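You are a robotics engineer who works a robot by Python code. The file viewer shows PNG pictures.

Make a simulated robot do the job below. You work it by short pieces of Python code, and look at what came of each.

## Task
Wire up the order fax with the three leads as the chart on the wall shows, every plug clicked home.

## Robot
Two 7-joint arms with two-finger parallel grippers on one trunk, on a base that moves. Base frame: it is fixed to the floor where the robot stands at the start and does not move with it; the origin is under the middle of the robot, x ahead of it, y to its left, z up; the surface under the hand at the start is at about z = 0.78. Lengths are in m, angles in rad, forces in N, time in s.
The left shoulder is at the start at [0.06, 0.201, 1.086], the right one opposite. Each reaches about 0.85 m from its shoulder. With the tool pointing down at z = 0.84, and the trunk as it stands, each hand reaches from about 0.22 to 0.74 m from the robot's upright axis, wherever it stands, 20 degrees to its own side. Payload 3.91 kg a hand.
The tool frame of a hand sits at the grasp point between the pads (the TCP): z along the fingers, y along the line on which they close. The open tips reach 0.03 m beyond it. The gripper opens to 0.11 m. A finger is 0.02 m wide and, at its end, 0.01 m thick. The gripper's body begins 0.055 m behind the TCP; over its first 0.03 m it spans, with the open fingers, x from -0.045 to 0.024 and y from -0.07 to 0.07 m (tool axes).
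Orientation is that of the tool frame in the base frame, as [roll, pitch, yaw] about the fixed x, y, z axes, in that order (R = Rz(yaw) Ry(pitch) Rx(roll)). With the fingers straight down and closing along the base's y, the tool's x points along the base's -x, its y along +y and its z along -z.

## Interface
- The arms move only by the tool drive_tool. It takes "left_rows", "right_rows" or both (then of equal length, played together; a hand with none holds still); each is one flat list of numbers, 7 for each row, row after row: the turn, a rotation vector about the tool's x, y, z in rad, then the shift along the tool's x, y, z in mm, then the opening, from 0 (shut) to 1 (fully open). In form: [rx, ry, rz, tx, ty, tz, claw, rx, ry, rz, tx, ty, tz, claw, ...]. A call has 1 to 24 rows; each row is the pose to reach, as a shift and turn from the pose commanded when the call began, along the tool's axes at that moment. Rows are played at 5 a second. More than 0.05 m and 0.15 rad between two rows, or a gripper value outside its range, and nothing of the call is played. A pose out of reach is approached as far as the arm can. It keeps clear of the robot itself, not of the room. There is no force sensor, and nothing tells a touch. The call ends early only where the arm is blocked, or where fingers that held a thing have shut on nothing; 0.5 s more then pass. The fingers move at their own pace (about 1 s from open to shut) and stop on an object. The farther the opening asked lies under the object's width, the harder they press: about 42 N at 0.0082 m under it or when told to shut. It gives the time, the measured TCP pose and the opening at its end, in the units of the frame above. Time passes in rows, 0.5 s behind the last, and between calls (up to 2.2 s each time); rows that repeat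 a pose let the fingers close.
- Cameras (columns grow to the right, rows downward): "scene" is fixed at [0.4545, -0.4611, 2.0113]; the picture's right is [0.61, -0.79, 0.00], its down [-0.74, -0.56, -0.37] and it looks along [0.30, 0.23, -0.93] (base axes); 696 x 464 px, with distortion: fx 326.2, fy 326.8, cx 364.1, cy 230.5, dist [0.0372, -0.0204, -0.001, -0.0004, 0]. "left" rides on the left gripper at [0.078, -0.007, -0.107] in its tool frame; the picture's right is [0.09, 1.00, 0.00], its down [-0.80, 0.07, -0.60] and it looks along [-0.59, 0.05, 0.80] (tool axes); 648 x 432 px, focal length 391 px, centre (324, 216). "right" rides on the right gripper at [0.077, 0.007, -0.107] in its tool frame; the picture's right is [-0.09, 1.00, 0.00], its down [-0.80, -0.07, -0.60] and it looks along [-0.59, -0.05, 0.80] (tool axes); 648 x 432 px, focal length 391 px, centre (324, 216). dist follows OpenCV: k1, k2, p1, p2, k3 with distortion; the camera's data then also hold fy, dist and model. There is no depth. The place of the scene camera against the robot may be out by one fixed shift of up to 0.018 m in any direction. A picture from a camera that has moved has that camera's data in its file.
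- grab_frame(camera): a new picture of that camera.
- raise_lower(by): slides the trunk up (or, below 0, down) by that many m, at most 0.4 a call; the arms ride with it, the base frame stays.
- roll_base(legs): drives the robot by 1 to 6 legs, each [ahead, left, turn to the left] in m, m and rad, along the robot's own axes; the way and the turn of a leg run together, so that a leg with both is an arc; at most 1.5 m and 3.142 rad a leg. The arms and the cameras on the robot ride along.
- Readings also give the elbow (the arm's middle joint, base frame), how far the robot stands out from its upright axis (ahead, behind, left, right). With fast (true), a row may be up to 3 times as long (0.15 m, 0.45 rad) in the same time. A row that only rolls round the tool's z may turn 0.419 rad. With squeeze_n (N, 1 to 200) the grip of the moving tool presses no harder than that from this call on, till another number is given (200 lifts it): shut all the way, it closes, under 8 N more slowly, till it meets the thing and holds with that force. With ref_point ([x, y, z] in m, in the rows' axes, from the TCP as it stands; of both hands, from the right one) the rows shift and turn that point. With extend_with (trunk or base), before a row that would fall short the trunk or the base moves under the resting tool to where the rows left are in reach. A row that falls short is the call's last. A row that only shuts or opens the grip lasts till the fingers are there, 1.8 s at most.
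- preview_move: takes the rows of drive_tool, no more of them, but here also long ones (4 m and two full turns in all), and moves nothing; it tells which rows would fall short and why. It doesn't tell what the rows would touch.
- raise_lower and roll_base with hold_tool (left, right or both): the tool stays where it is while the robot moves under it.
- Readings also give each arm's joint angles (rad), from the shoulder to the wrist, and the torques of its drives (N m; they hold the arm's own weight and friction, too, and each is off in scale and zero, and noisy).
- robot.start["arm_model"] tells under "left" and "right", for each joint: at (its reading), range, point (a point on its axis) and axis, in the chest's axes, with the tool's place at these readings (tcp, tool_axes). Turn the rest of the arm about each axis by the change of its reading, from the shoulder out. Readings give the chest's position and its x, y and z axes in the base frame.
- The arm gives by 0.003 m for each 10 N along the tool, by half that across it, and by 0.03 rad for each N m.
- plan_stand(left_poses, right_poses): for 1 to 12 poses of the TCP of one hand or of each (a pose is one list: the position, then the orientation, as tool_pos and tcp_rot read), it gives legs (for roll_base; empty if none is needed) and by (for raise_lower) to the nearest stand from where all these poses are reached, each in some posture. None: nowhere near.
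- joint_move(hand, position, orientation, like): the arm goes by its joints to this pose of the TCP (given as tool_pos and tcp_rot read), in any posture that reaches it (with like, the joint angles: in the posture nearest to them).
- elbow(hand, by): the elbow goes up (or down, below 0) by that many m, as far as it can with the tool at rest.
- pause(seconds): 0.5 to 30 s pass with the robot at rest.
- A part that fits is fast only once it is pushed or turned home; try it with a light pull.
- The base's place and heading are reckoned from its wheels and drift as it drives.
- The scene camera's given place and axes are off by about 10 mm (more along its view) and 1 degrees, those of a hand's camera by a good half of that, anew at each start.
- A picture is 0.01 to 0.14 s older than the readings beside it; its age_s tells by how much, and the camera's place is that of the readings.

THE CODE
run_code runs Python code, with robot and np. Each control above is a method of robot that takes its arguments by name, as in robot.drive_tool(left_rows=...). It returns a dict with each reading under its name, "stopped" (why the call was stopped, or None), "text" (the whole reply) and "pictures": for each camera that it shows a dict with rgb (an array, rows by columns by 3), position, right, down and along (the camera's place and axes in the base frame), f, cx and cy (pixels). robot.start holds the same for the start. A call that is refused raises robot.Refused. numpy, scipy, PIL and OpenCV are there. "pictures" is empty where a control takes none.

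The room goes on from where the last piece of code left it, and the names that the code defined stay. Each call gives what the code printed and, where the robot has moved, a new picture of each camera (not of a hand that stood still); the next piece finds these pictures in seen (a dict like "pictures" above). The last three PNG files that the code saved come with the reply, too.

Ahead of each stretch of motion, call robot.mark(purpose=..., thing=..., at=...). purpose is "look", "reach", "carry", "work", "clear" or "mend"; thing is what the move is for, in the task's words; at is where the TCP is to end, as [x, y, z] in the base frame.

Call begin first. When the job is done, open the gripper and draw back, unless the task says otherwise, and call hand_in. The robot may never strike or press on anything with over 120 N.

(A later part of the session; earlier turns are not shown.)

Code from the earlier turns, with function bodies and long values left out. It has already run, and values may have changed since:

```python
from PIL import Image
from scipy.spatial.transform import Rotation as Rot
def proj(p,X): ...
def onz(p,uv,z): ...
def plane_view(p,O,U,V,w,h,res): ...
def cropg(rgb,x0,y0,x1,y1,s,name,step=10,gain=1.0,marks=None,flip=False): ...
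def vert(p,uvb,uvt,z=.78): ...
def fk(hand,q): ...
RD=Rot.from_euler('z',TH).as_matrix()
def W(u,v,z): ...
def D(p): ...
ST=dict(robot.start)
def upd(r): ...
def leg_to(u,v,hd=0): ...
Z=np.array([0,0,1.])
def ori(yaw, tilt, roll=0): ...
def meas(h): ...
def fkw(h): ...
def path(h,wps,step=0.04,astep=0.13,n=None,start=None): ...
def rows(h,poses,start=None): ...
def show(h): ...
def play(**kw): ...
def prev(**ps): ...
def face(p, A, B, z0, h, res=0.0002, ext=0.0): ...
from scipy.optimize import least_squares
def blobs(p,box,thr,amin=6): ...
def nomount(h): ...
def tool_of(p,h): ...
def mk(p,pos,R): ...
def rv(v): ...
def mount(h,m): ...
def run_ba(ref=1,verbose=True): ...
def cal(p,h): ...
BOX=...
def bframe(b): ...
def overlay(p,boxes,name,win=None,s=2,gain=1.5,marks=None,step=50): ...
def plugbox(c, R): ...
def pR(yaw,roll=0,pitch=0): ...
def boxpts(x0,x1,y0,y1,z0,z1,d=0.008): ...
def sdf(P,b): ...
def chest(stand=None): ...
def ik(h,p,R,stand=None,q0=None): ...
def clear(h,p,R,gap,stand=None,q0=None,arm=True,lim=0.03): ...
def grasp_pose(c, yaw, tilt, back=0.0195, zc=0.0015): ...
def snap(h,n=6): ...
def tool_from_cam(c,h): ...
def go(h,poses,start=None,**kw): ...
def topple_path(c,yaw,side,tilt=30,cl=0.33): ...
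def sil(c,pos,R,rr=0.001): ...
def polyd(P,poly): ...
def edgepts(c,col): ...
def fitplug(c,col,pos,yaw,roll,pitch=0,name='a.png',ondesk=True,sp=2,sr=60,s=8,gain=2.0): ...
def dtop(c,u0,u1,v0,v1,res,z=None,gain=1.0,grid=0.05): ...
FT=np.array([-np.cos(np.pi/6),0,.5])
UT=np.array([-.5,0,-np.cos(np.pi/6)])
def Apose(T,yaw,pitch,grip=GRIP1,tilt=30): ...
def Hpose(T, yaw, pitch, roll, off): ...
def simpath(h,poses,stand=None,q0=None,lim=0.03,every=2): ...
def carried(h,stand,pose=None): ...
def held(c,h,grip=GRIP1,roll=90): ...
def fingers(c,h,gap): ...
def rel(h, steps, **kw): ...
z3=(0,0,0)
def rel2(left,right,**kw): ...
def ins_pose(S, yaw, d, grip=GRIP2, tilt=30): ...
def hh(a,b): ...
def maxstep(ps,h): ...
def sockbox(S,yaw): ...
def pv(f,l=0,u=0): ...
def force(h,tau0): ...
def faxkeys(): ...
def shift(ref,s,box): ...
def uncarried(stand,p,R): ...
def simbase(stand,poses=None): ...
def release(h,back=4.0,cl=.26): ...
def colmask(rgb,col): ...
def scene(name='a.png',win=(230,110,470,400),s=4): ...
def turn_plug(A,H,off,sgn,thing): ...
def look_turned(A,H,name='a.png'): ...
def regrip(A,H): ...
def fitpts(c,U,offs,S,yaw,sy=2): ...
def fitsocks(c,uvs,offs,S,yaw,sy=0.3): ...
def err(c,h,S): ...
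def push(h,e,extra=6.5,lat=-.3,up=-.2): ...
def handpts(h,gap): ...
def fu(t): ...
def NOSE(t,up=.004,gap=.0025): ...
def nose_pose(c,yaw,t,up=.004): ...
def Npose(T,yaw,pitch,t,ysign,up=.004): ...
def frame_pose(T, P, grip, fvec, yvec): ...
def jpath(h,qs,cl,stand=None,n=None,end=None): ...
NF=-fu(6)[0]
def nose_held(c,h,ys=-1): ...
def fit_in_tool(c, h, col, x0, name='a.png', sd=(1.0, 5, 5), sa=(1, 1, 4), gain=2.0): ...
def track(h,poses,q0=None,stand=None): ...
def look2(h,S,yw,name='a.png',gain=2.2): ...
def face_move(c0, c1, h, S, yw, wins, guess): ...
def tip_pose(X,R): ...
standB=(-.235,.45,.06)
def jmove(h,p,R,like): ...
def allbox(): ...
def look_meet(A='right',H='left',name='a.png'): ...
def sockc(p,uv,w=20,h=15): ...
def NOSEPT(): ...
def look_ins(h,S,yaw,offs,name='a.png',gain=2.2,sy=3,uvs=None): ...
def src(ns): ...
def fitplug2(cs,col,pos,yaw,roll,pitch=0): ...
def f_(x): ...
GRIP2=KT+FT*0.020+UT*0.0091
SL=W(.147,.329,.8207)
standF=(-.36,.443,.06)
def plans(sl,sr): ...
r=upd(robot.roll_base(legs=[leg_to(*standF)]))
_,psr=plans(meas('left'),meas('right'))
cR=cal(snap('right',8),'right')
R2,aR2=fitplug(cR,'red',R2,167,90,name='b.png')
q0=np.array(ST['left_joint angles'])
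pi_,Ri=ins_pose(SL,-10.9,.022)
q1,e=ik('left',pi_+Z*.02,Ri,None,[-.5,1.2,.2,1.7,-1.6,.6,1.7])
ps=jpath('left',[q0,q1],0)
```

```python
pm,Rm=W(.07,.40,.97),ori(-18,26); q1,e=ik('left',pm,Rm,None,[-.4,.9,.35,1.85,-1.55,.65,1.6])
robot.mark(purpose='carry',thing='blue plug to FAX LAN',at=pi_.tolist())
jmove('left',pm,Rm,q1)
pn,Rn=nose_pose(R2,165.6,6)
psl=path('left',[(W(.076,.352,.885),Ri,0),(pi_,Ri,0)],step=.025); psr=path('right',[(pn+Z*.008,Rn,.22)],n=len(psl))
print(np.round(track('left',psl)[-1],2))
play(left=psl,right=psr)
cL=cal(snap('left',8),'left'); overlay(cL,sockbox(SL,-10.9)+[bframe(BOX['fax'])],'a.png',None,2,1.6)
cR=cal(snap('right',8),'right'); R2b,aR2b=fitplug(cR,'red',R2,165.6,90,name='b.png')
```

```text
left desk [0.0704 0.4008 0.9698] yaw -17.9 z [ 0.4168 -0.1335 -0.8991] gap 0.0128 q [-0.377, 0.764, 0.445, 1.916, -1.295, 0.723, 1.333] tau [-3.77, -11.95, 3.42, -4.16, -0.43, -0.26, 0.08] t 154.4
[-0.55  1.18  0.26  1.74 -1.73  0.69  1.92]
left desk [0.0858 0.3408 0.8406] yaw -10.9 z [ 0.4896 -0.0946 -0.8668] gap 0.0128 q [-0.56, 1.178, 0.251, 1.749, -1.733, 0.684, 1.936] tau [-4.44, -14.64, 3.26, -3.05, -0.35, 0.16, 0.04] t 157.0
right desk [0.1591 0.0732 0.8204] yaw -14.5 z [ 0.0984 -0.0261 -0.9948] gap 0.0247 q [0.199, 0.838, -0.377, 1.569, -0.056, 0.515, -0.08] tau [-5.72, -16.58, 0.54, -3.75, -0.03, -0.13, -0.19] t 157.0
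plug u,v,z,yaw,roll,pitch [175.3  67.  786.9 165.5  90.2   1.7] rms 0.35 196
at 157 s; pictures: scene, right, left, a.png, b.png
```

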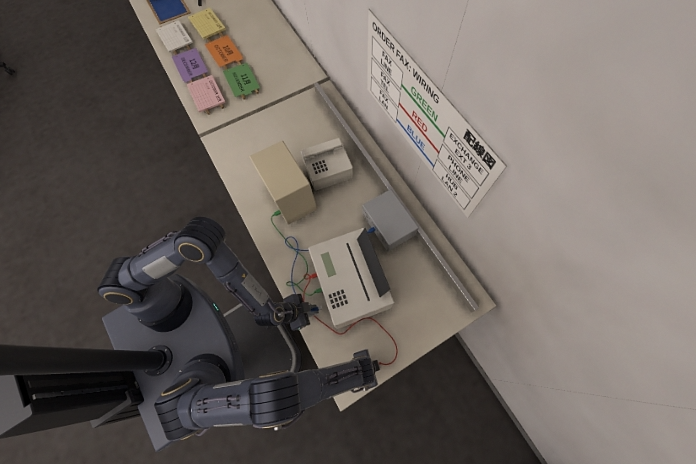

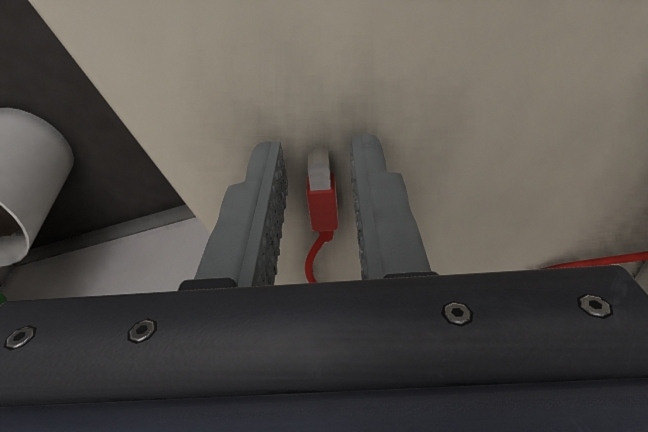

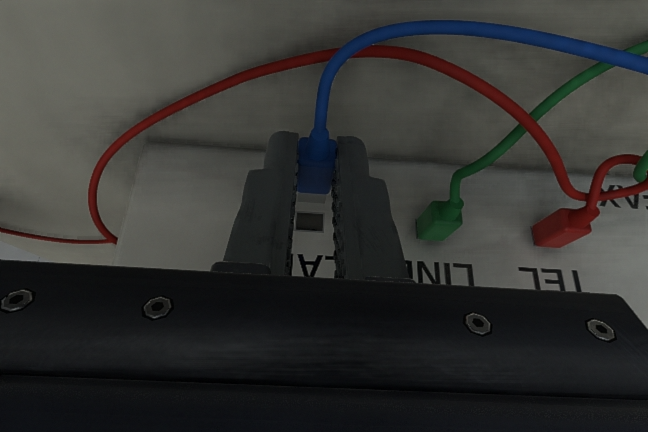

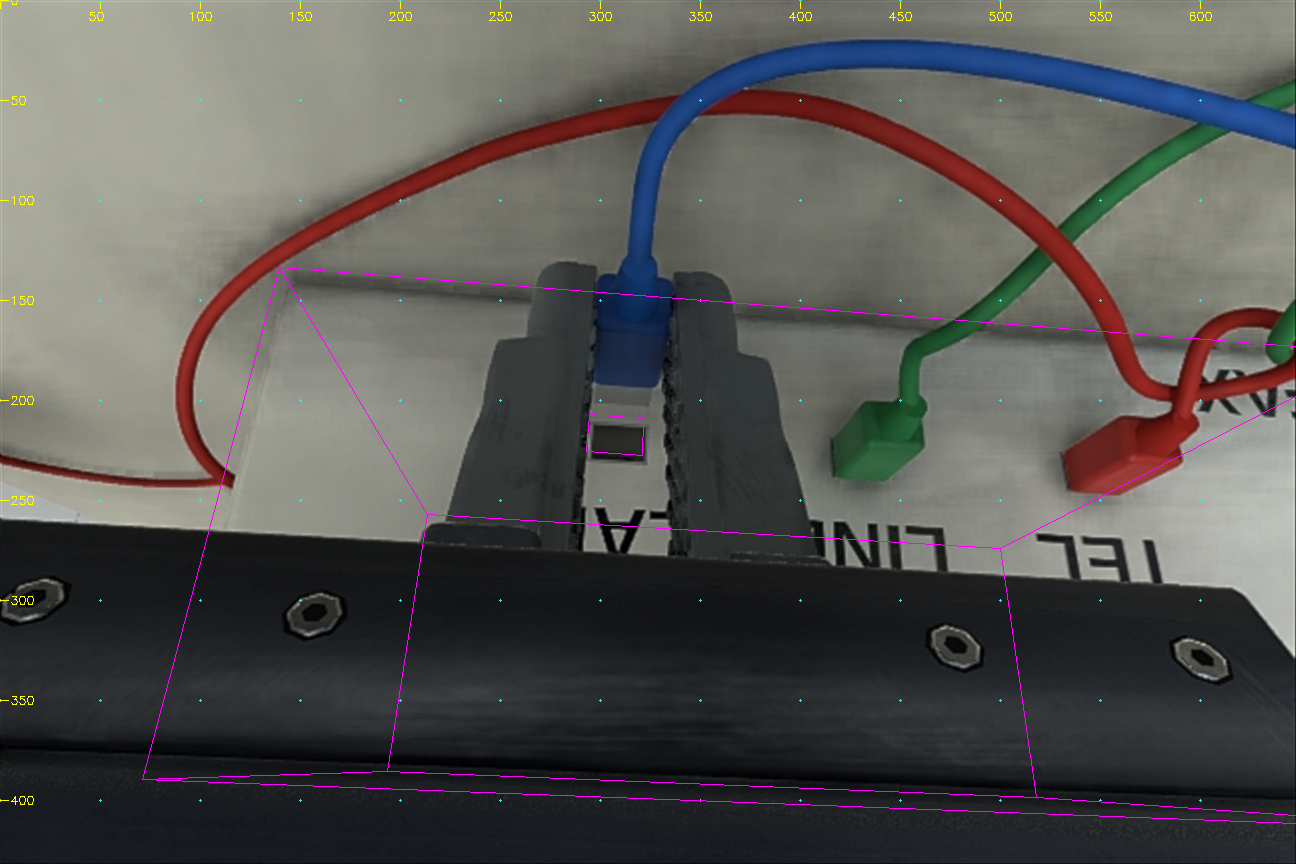

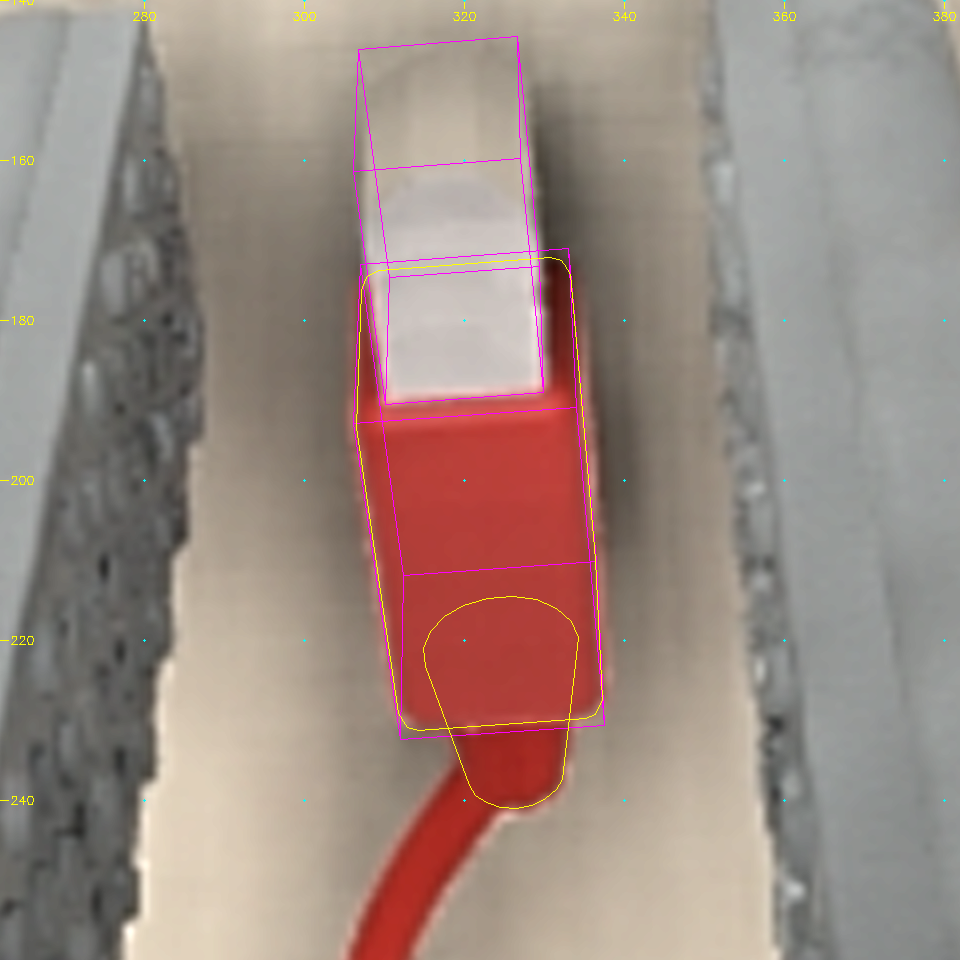

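```python
uv,ar=sockc(cL,(309,221),16,15); print(uv,ar,D(onz(cL,uv,.8207)))
Pg=edgepts(cL,'green'); Pr=edgepts(cL,'red')
def mdl(x):
    S=W(*(x[:3]/1000)); P=pR(x[3]); return S,P,[S+P[:,1]*.06*k-P[:,0]*x[4]/1000 for k in(1,2)]
def dd(c,pos,P,Q): A,B=sil(c,pos,P); return np.minimum(polyd(Q,A),polyd(Q,B))-.3
x=np.r_[D(onz(cL,uv,.8207))*1000,-10.9,1.0]
for thr in (6,3,1.5):
    S,P,pl=mdl(x); Qs=[Q[np.abs(dd(cL,a,P,Q))<thr] for a,Q in zip(pl,(Pg,Pr))]
    def f(x):
        S,P,pl=mdl(x); return np.r_[np.concatenate([dd(cL,a,P,Q) for a,Q in zip(pl,Qs)]),np.tile(proj(cL,S)-uv,100),np.tile((x[3]+10.9)*.6,60),np.tile((x[4]-1)*.4,60)]
    x=least_squares(f,x,loss='cauchy',f_scale=thr/3).x
print(np.round(x,2)); S,P,pl=mdl(x); print(err(cL,'left',S),err(cL,'left',onz(cL,uv,.8207)))
overlay(cL,sockbox(S,x[3])+plugbox(pl[0],P)+plugbox(pl[1],P)+plugbox(*held(cL,'left',GRIP2,0)),'a.png',(270,120,620,270),4,2.0,step=20)
print(np.round(Rot.from_matrix(RD.T@held(cL,'left',GRIP2,0)[1]).as_euler('xyz',degrees=True),1))
```

```text
[309.1044 221.4452] 460.71875 [0.1525 0.329  0.8207]
[148.97 329.59 822.17 -11.11   0.77]
[23.4766  0.0478  2.1788] [27.0314  0.1181  0.7166]
[  0.    0.2 -10.8]
at 157 s; pictures: a.png
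```

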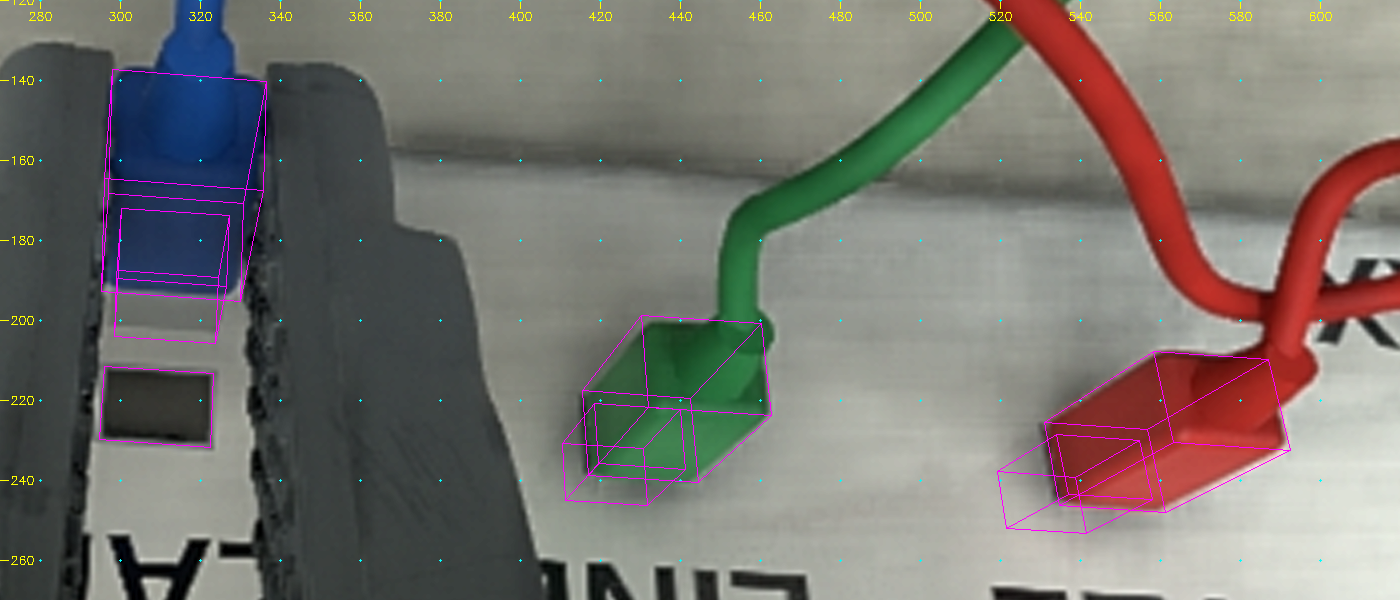

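```python
def fit_fax(c,x,uv=None):
    Pg=edgepts(c,'green'); Pr=edgepts(c,'red'); g0=x[4]
    for thr in (6,3,1.5):
        S,P,pl=mdl(x); Qs=[Q[np.abs(dd(c,a,P,Q))<thr] for a,Q in zip(pl,(Pg,Pr))]
        def f(x):
            S,P,pl=mdl(x); return np.r_[np.concatenate([dd(c,a,P,Q) for a,Q in zip(pl,Qs)]),np.tile((x[3]+11.1)*2,60),np.tile((x[4]-g0)*4,60)]
        x=least_squares(f,x,loss='cauchy',f_scale=thr/3).x
    return x
xF=x.copy(); SL=mdl(xF)[0]; xF0=fit_fax(cL,xF.copy()); print(np.round(xF0-xF,2))
t_,R_=tool_from_cam(cR,'right'); dr=(R_.T@(R2b-t_)-[-.0123,0,.0268])*1000; print(dr)
rel2(left=[(z3,pv(20*a,.25*b,2.0*b),0) for a,b in((.35,.6),(.7,1),(.92,1),(1,1))],right=[(z3,dr*a,cl) for a,cl in((.35,.21),(.7,.2),(.92,.18),(1,.16))])
cL2=cal(snap('left',8),'left'); x2=fit_fax(cL2,xF0.copy()); S2=SL+mdl(x2)[0]-mdl(xF0)[0]; print(np.round(x2,2),err(cL2,'left',SL),err(cL2,'left',S2))
P_,Rp_=held(cL2,'left',GRIP2,0)
Image.fromarray(np.hstack([overlay(cL2,plugbox(P_,Rp_)+sockbox(S2,-11.1),None,(275,125,355,235),8,2.2,step=10),cropg(cL2['rgb'],275,125,355,235,8,None,gain=2.2)])).save('a.png')
cR=cal(snap('right',8),'right'); R2c,aR2c=fitplug(cR,'red',R2b,165.6,90,name='b.png'); t_,R_=tool_from_cam(cR,'right'); print(R_.T@(R2c-t_))
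```

```text
[ 0.98  0.36 -0.32  0.03 -0.  ]
[-0.7536 -0.3558  8.9739]
left desk [0.1037 0.3371 0.8432] yaw -10.9 z [ 0.4896 -0.0946 -0.8668] gap 0.0128 q [-0.545, 1.187, 0.251, 1.684, -1.679, 0.672, 1.843] tau [-4.27, -14.43, 3.12, -3.58, -0.44, 0.01, 0.08] t 158.2
right desk [0.162  0.072  0.8129] yaw -14.6 z [ 0.0955 -0.0255 -0.9951] gap 0.0176 q [0.213, 0.862, -0.37, 1.552, -0.052, 0.508, -0.084] tau [-5.65, -16.7, 0.73, -3.68, 0.03, -0.09, -0.21] t 158.2
[149.78 328.22 820.44 -11.09   0.77] [4.5552 2.061  0.4608] [ 4.7259  0.3326 -0.9481]
plug u,v,z,yaw,roll,pitch [174.8  68.6 786.9 165.4  90.6   1.3] rms 0.4 203
[-0.0106  0.0002  0.0254]
at 158 s; pictures: scene, right, left, a.png, b.png
```

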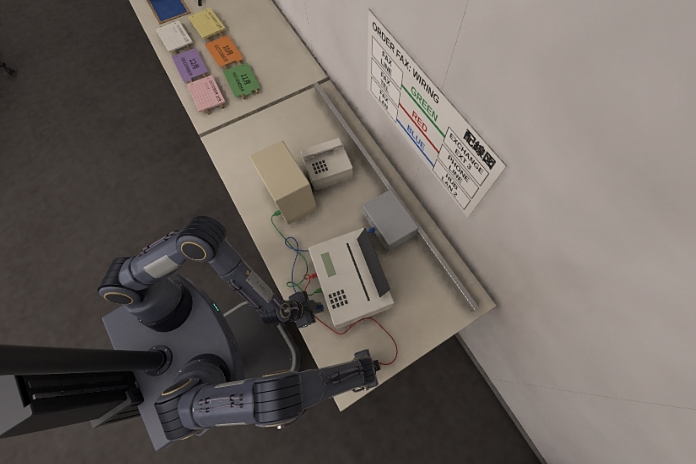

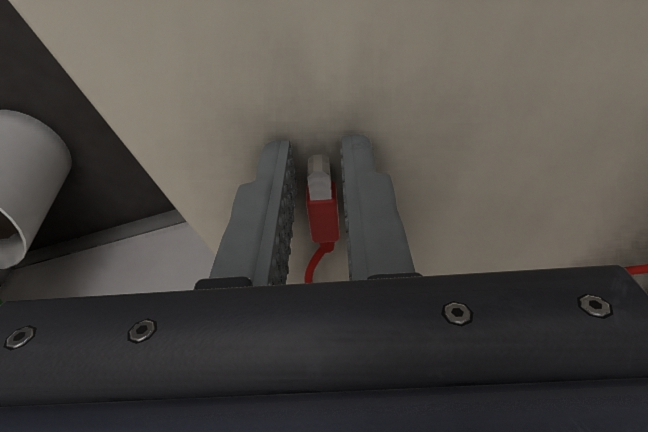

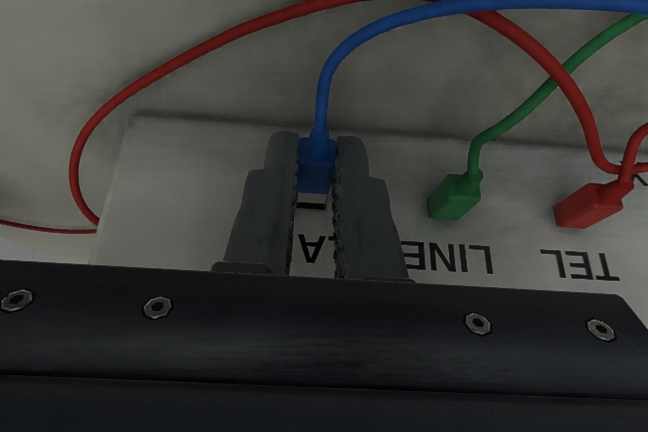

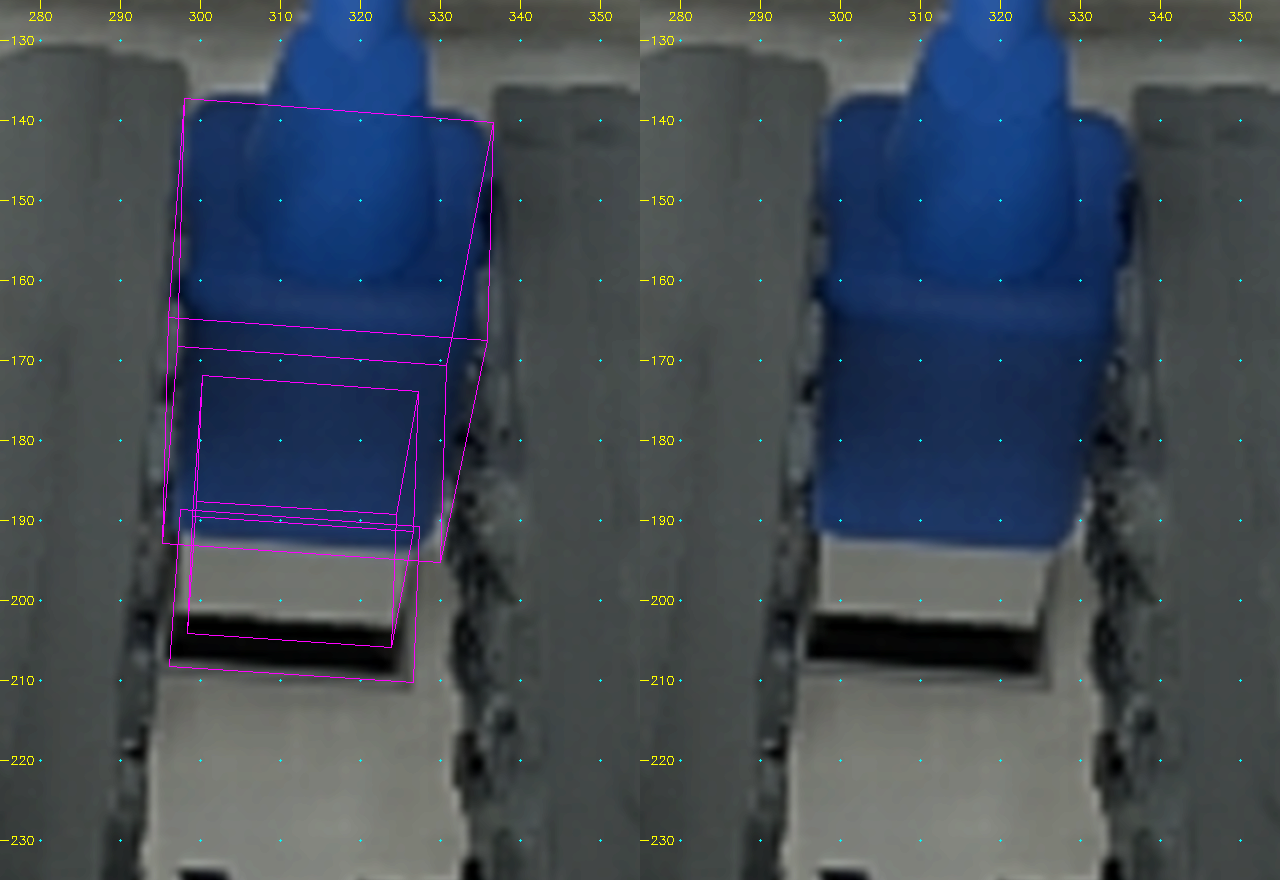

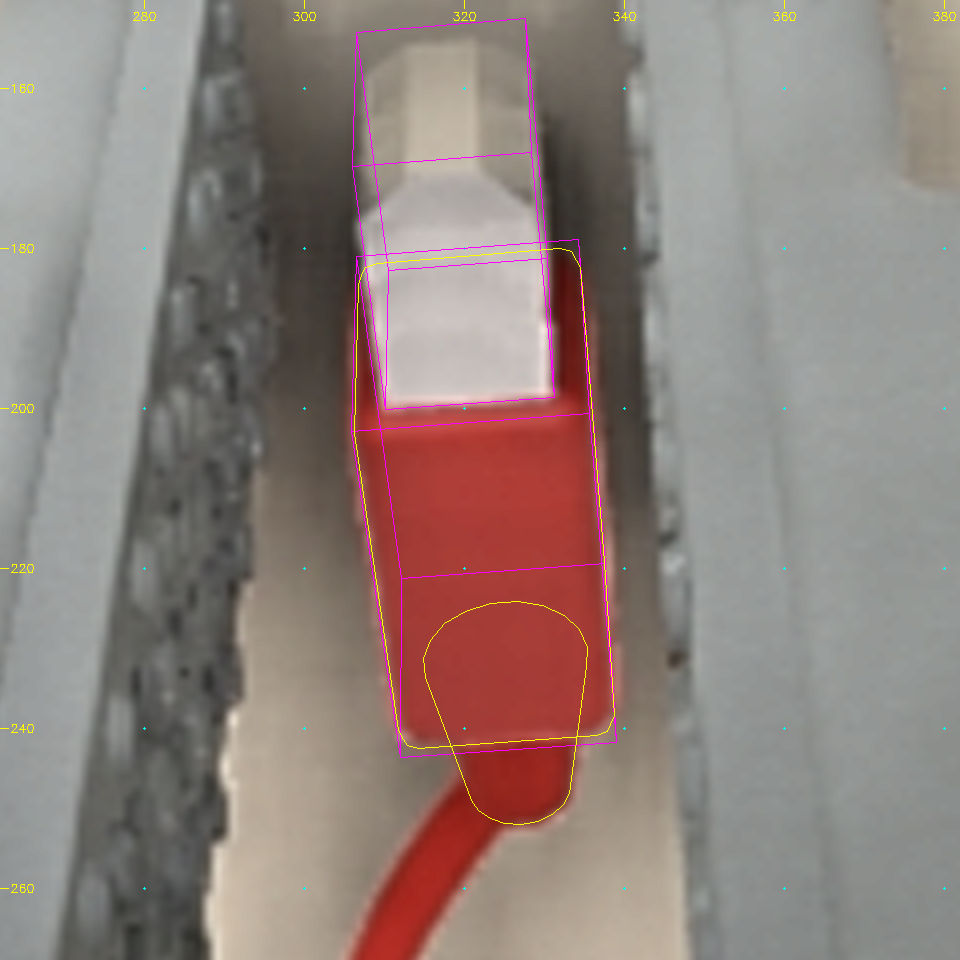

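```python
winsF=[(415,255,480,282),(512,260,585,288),(135,125,200,245)]
m=face_move(cL,cL2,'left',SL,-11.1,winsF,[19.3,.2,2.8]); print(m,err(cL,'left',SL)-m[:3])
a=fk('left',cL['st']['left_joint angles']); b=fk('left',ST['left_joint angles']); d=a[1].T@(b[0]+b[1]@GRIP2-a[0]-a[1]@GRIP2)*1000; print(d@FT,d[1],d@UT)
```

```text
[19.81  0.41  2.67  0.15  1.55  0.35] [ 3.6666 -0.3622 -0.4912]
19.98126697960921 -0.41516036641982546 3.588467220233939
at 158 s; pictures: none, as the robot has not moved
```

```python
e=np.array([4.0,-.2,-.6]); tau0=np.array(ST['left_joint torques'])
robot.mark(purpose='work',thing='blue plug into FAX LAN',at=ins_pose(SL,-11,-.0126)[0].tolist())
push('left',e); print(force('left',tau0))
cL3=look2('left',SL,-11.1); m3=face_move(cL,cL3,'left',SL,-11.1,winsF,m[:3]+[16.3,0,-.5]); print(m3,'depth',m3[0]-m[0]-4.0)
x3=fit_fax(cL3,xF0.copy()); print('against the other two plugs',err(cL3,'left',mdl(x3)[0])+[14-x3[4],0,0])
```

```text
left desk [0.1222 0.3333 0.8436] yaw -10.7 z [ 0.4831 -0.0913 -0.8708] gap 0.0128 q [-0.525, 1.21, 0.258, 1.611, -1.613, 0.668, 1.738] tau [-2.74, -16.77, 1.55, -8.9, -1.66, 0.06, -0.06] t 159.6
[12.9 -1.4 -2.9]
[36.97  0.27  2.5   0.22  3.47  0.66] depth 13.16
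against the other two plugs [ 2.4192  1.5771 -1.8025]
at 160 s; pictures: scene, left, a.png
```

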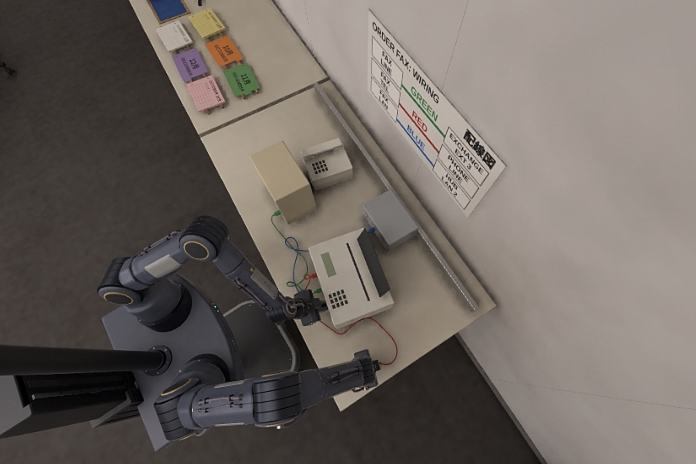

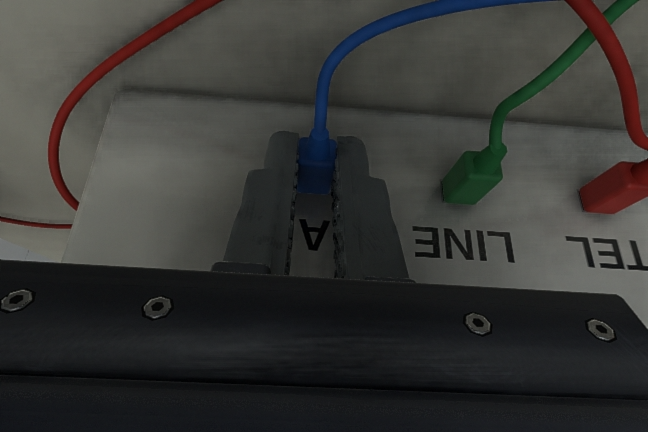

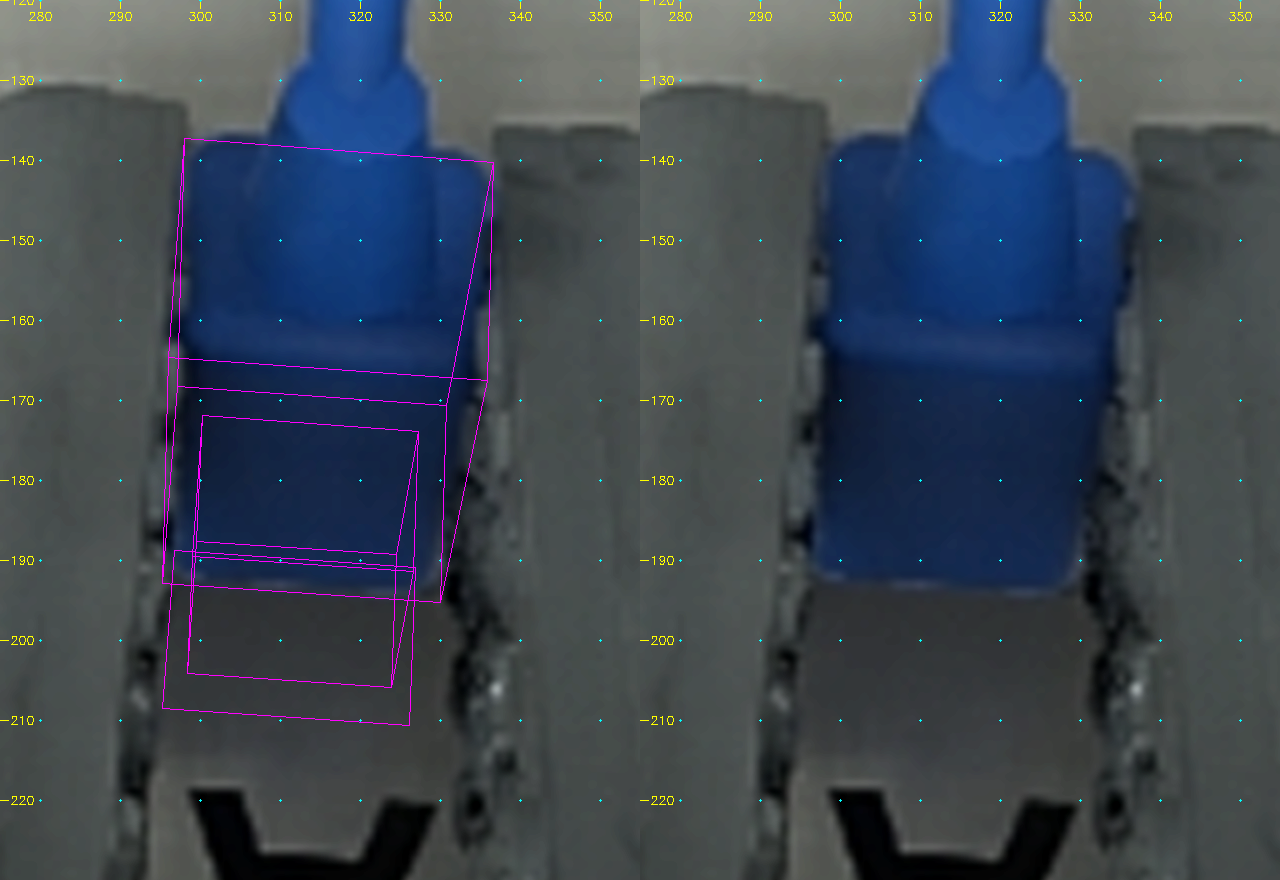

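```python
dr=np.array([1.3,.1,-.9])
rel2(left=[(z3,pv(-a),0) for a in (4,8,10.5,10.5)],right=[(z3,dr*.6,.15),(z3,dr,.14),(z3,dr,.13),(z3,dr,0)])
print(force('left',tau0))
cL4=look2('left',SL,-11.1); m4=face_move(cL,cL4,'left',SL,-11.1,winsF,m3[:3]); print(m4,'depth',m4[0]-m[0]-4.0)
cR=cal(snap('right',8),'right'); R2c,aR2c=fitplug(cR,'red',R2c,165.6,90,name='b.png'); t_,R_=tool_from_cam(cR,'right'); print(R_.T@(R2c-t_))
```

```text
left desk [0.1216 0.3336 0.8431] yaw -11.0 z [ 0.4933 -0.0978 -0.8643] gap 0.0128 q [-0.534, 1.203, 0.248, 1.634, -1.656, 0.661, 1.791] tau [-5.36, -13.66, 4.02, -0.26, 0.49, 0.13, 0.05] t 161.1
right desk [0.1601 0.071  0.8116] yaw -14.6 z [ 0.097  -0.0236 -0.995 ] gap 0.0068 q [0.209, 0.857, -0.372, 1.564, -0.054, 0.499, -0.084] tau [-5.77, -16.92, 0.65, -3.76, 0.04, -0.08, -0.2] t 161.1
[-9.6  1.9  3.8]
[36.77  0.35  2.44 -0.25  0.06  0.09] depth 12.960000000000004
plug u,v,z,yaw,roll,pitch [177.9  69.7 788.8 163.5  56.3  -4.2] rms 0.53 82
[-0.015   0.0029  0.0243]
at 161 s; pictures: scene, right, a.png, b.png
```

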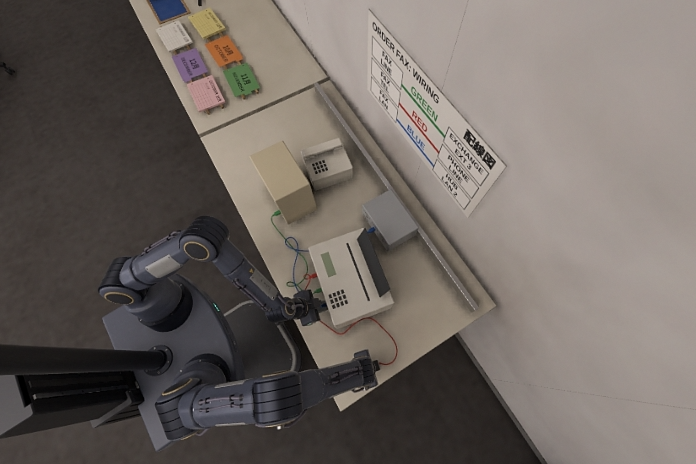

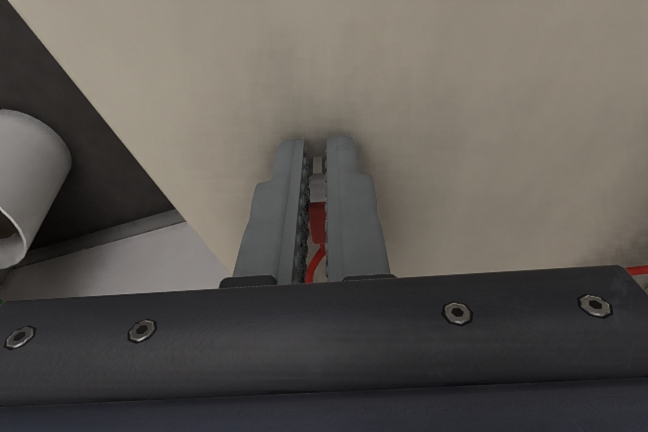

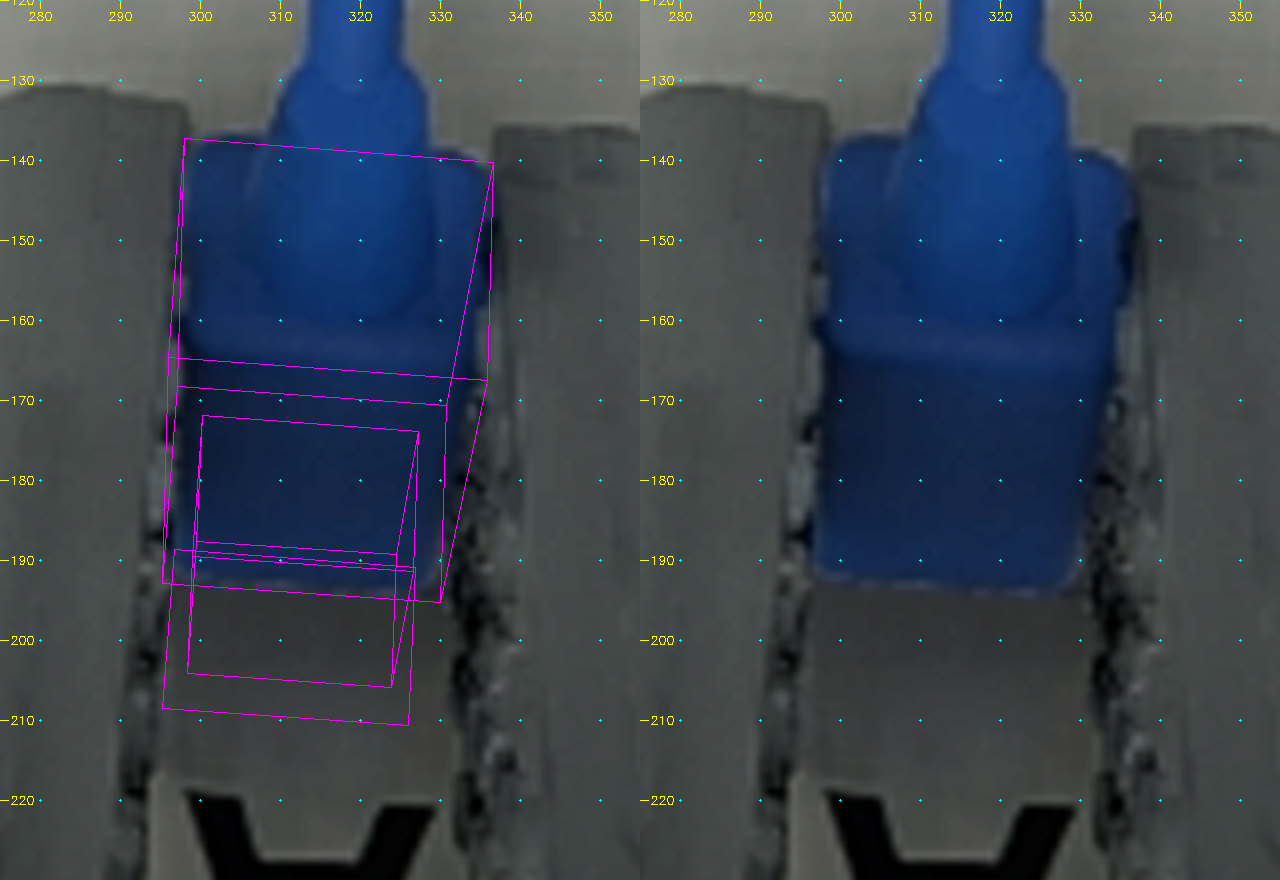

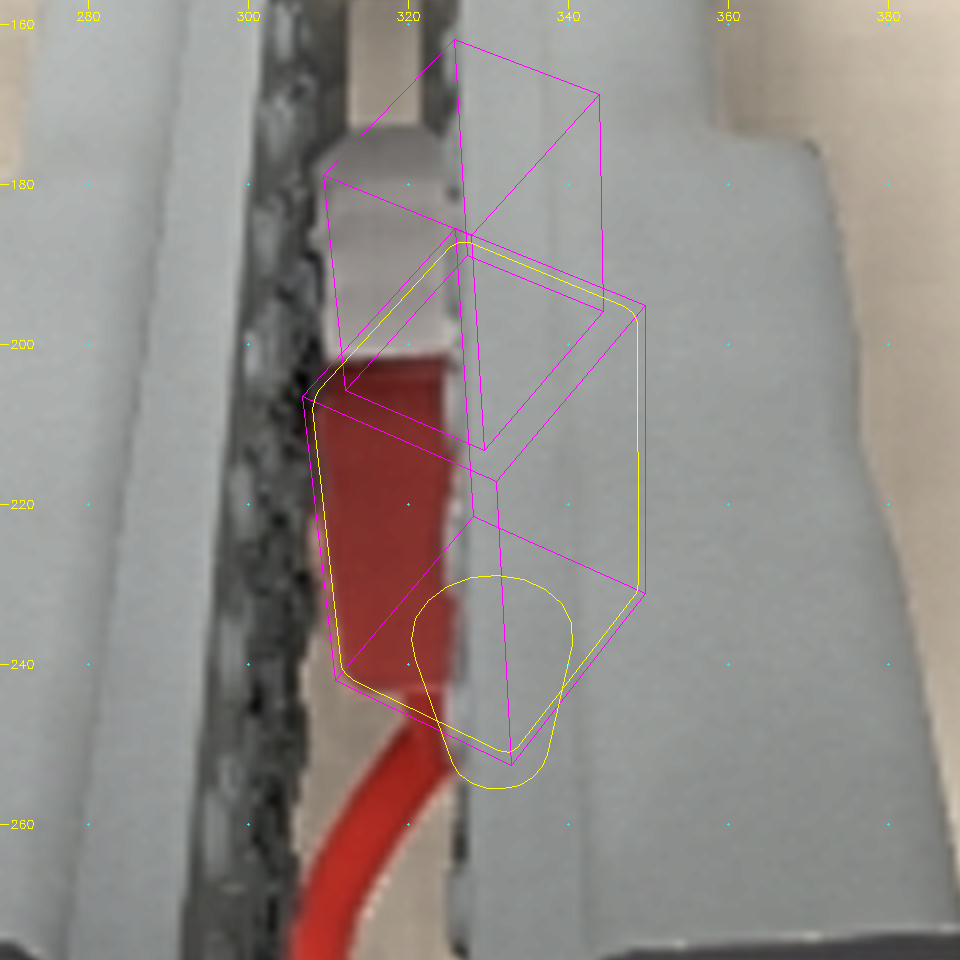

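```python
NG=np.array([-.0121,0,.0261])
p,R=meas('left'); robot.mark(purpose='clear',thing='blue plug in FAX LAN',at=(p-R[:,2]*.04).tolist())
release('left',back=4.5)
sc=cal(snap('scene',16),'scene')
Image.fromarray(dtop(sc,0.0,0.65,0.25,1.05,0.0007,0.785,1.5)).save('a.png')
B=allbox(); Image.fromarray(np.hstack([overlay(sc,[bframe(B[k]) for k in('phone','handset','exch')],None,(285,125,365,205),9,1.5,step=20),cropg(sc['rgb'],285,125,365,205,9,None,gain=1.5,step=20)])).save('b.png')
```

```text
left desk [0.1196 0.3338 0.8435] yaw -10.9 z [ 0.4934 -0.0973 -0.8643] gap 0.0287 q [-0.534, 1.204, 0.248, 1.628, -1.649, 0.661, 1.782] tau [-4.59, -15.37, 3.4, -3.67, -0.29, 0.09, -0.01] t 161.9
at 162 s; pictures: scene, left, a.png, b.png
```

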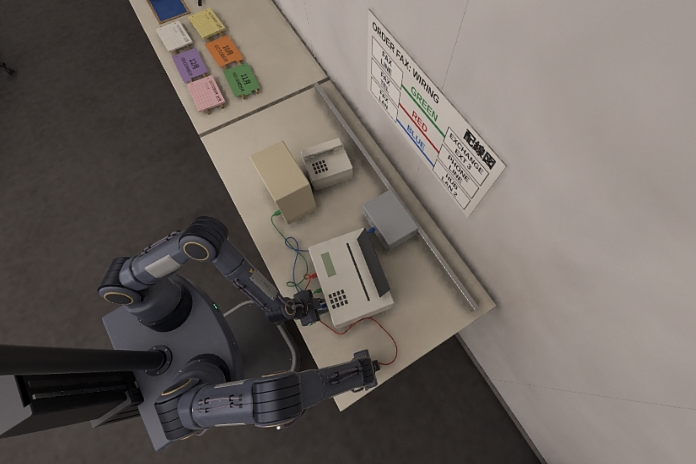

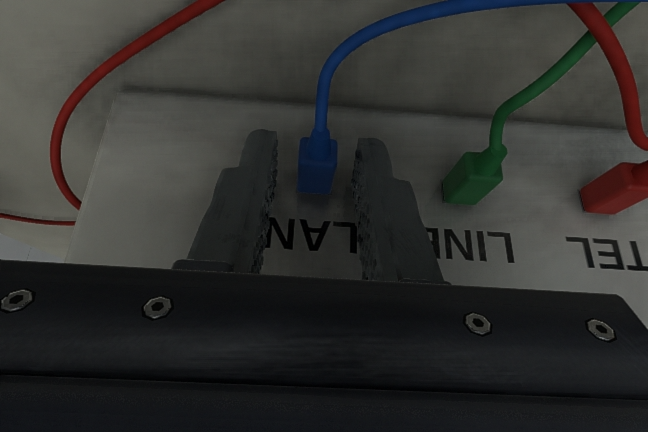

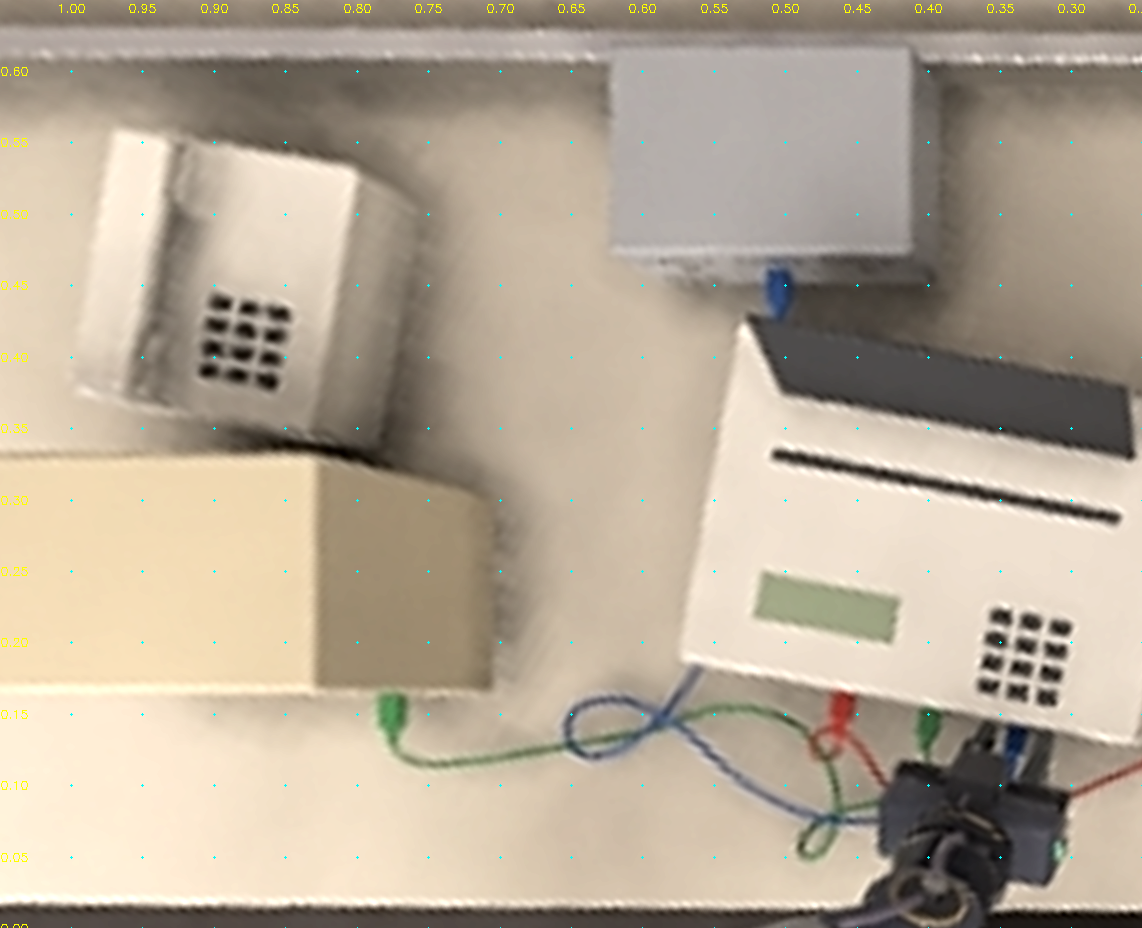

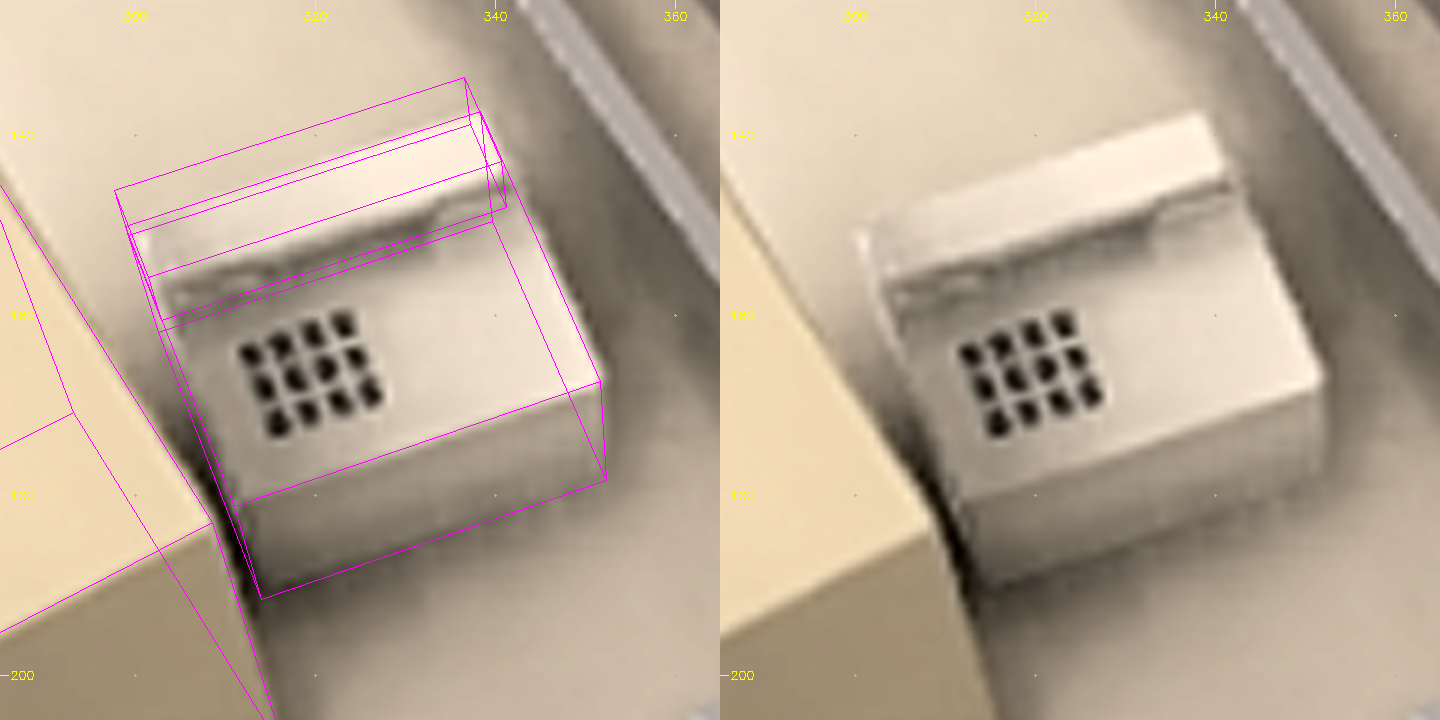

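```python
def allbox():
    B=dict(BOX); f=B['fax']; a=np.radians(f[2]); B['tray']=[f[0]+0.178*np.cos(a),f[1]+0.178*np.sin(a),f[2],0.037,0.24,0.9,0.985]
    f=B['phone']; a=np.radians(f[2]); B['handset']=[f[0]+.004-HS[0]*np.sin(a),f[1]+HS[0]*np.cos(a),f[2],0.169,HS[1],0.868,HS[2]]; return B
HS=[.038,.04,.898]
res=[]
for Tt in ((.20,.53,1.02),(.24,.55,1.04),(.2,.5,1.0)):
  for yw in (-75,-60,-45):
    for rl in (-20,-35):
      T=W(*Tt); P=pR(yw,rl,-10)
      a=frame_pose(T,P,NG,NF,-P[:,2]); b=frame_pose(T,P,GRIP2,FT,P[:,1])
      ra=clear('right',*a,.007,standB,[.3,.7,.3,1.9,.5,.6,1.0],lim=.04); rb=clear('left',*b,.028,standB,[.5,.55,.8,1.9,-.3,.6,-.7],lim=.04)
      print(Tt,yw,rl,'R',ra[0],ra[1],ra[2],'L',rb[0],rb[1],rb[2])
```

```text
(0.2, 0.53, 1.02) -75 -20 R {} [ 0.24  1.54  1.34  2.33  0.38 -1.86  2.98] 0.0 L {'cam-exch': 0.0376} [ 0.62  0.73  0.94  1.71 -0.16  1.04 -0.98] 0.0
(0.2, 0.53, 1.02) -75 -35 R {} [ 1.4  -1.06  1.95  2.2   2.49  0.2   2.84] 0.0 L {'cam-exch': 0.027} [ 0.56  0.87  0.89  1.54 -0.09  1.28 -0.91] 0.0
(0.2, 0.53, 1.02) -60 -20 R {} [-1.6   1.22 -1.22  2.38  2.84  0.93  2.38] 0.0 L {} [ 0.69  0.62  0.96  1.88 -0.11  0.79 -0.82] 0.0
(0.2, 0.53, 1.02) -60 -35 R {} [ 0.31  1.08  1.31  2.25  0.94 -1.27  2.98] 0.0 L {'cam-exch': 0.029} [ 0.68  0.76  0.93  1.73 -0.03  1.01 -0.81] 0.0
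(0.2, 0.53, 1.02) -45 -20 R {} [ 0.64  1.27  1.32  2.34  0.52 -0.92  2.75] 0.0 L {} [ 0.71  0.49  0.95  2.04 -0.06  0.53 -0.65] 0.0
(0.2, 0.53, 1.02) -45 -35 R {} [ 0.33  0.73  1.03  2.24  0.93 -0.63  2.96] 0.0 L {} [ 0.78  0.66  0.98  1.92  0.03  0.73 -0.69] 0.0
(0.24, 0.55, 1.04) -75 -20 R {} [ 0.21  1.43  1.34  2.18  0.47 -1.7   2.98] 0.0 L {} [ 0.57  0.77  0.91  1.52 -0.16  1.19 -0.99] 0.0
(0.24, 0.55, 1.04) -75 -35 R {} [-1.6   0.96 -1.1   2.04  2.52  0.08  2.7 ] 0.0 L {} [ 0.5   0.91  0.88  1.33 -0.1   1.44 -0.91] 0.0
(0.24, 0.55, 1.04) -60 -20 R {} [ 0.37  1.22  1.26  2.22  0.53 -1.23  2.98] 0.0 L {} [ 0.65  0.65  0.93  1.7  -0.11  0.93 -0.84] 0.0
(0.24, 0.55, 1.04) -60 -35 R {} [ 0.2   0.9   1.13  2.09  1.04 -1.02  2.98] 0.0 L {} [ 0.63  0.8   0.91  1.54 -0.04  1.16 -0.8 ] 0.0
(0.24, 0.55, 1.04) -45 -20 R {} [ 0.55  1.19  1.3   2.18  0.6  -0.8   2.74] 0.0 L {} [ 0.68  0.53  0.91  1.87 -0.07  0.67 -0.66] 0.0
(0.24, 0.55, 1.04) -45 -35 R {} [ 0.22  0.72  0.94  2.07  1.09 -0.53  2.82] 0.0 L {} [ 0.73  0.68  0.94  1.74  0.03  0.87 -0.68] 0.0
(0.2, 0.5, 1.0) -75 -20 R {} [-1.82  1.66 -1.34  2.4   2.84  0.76  2.96] 0.0 L {'cam-exch': 0.0277} [ 0.55  0.79  0.91  1.74 -0.2   0.95 -0.93] 0.0
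(0.2, 0.5, 1.0) -75 -35 R {} [-1.68  1.06 -1.18  2.29  2.72  0.33  2.57] 0.0001 L {'cam-exch': 0.0192} [ 0.5   0.92  0.88  1.56 -0.12  1.2  -0.89] 0.0
(0.2, 0.5, 1.0) -60 -20 R {} [-1.51  1.31 -1.23  2.44  2.84  1.12  2.4 ] 0.0 L {} [ 0.6   0.68  0.91  1.91 -0.16  0.68 -0.76] 0.0
(0.2, 0.5, 1.0) -60 -35 R {} [ 0.43  1.09  1.29  2.33  0.86 -1.23  2.98] 0.0 L {'cam-exch': 0.0279} [ 0.61  0.82  0.91  1.76 -0.06  0.91 -0.77] 0.0
(0.2, 0.5, 1.0) -45 -20 R {} [ 0.79  1.34  1.33  2.38  0.48 -0.87  2.64] 0.0 L {} [ 0.57  0.55  0.86  2.07 -0.12  0.41 -0.56] 0.0
(0.2, 0.5, 1.0) -45 -35 R {} [ 0.5   0.81  1.11  2.29  0.85 -0.65  2.91] 0.0 L {} [ 0.69  0.72  0.94  1.95 -0.01  0.62 -0.64] 0.0
at 162 s; pictures: none, as the robot has not moved
```

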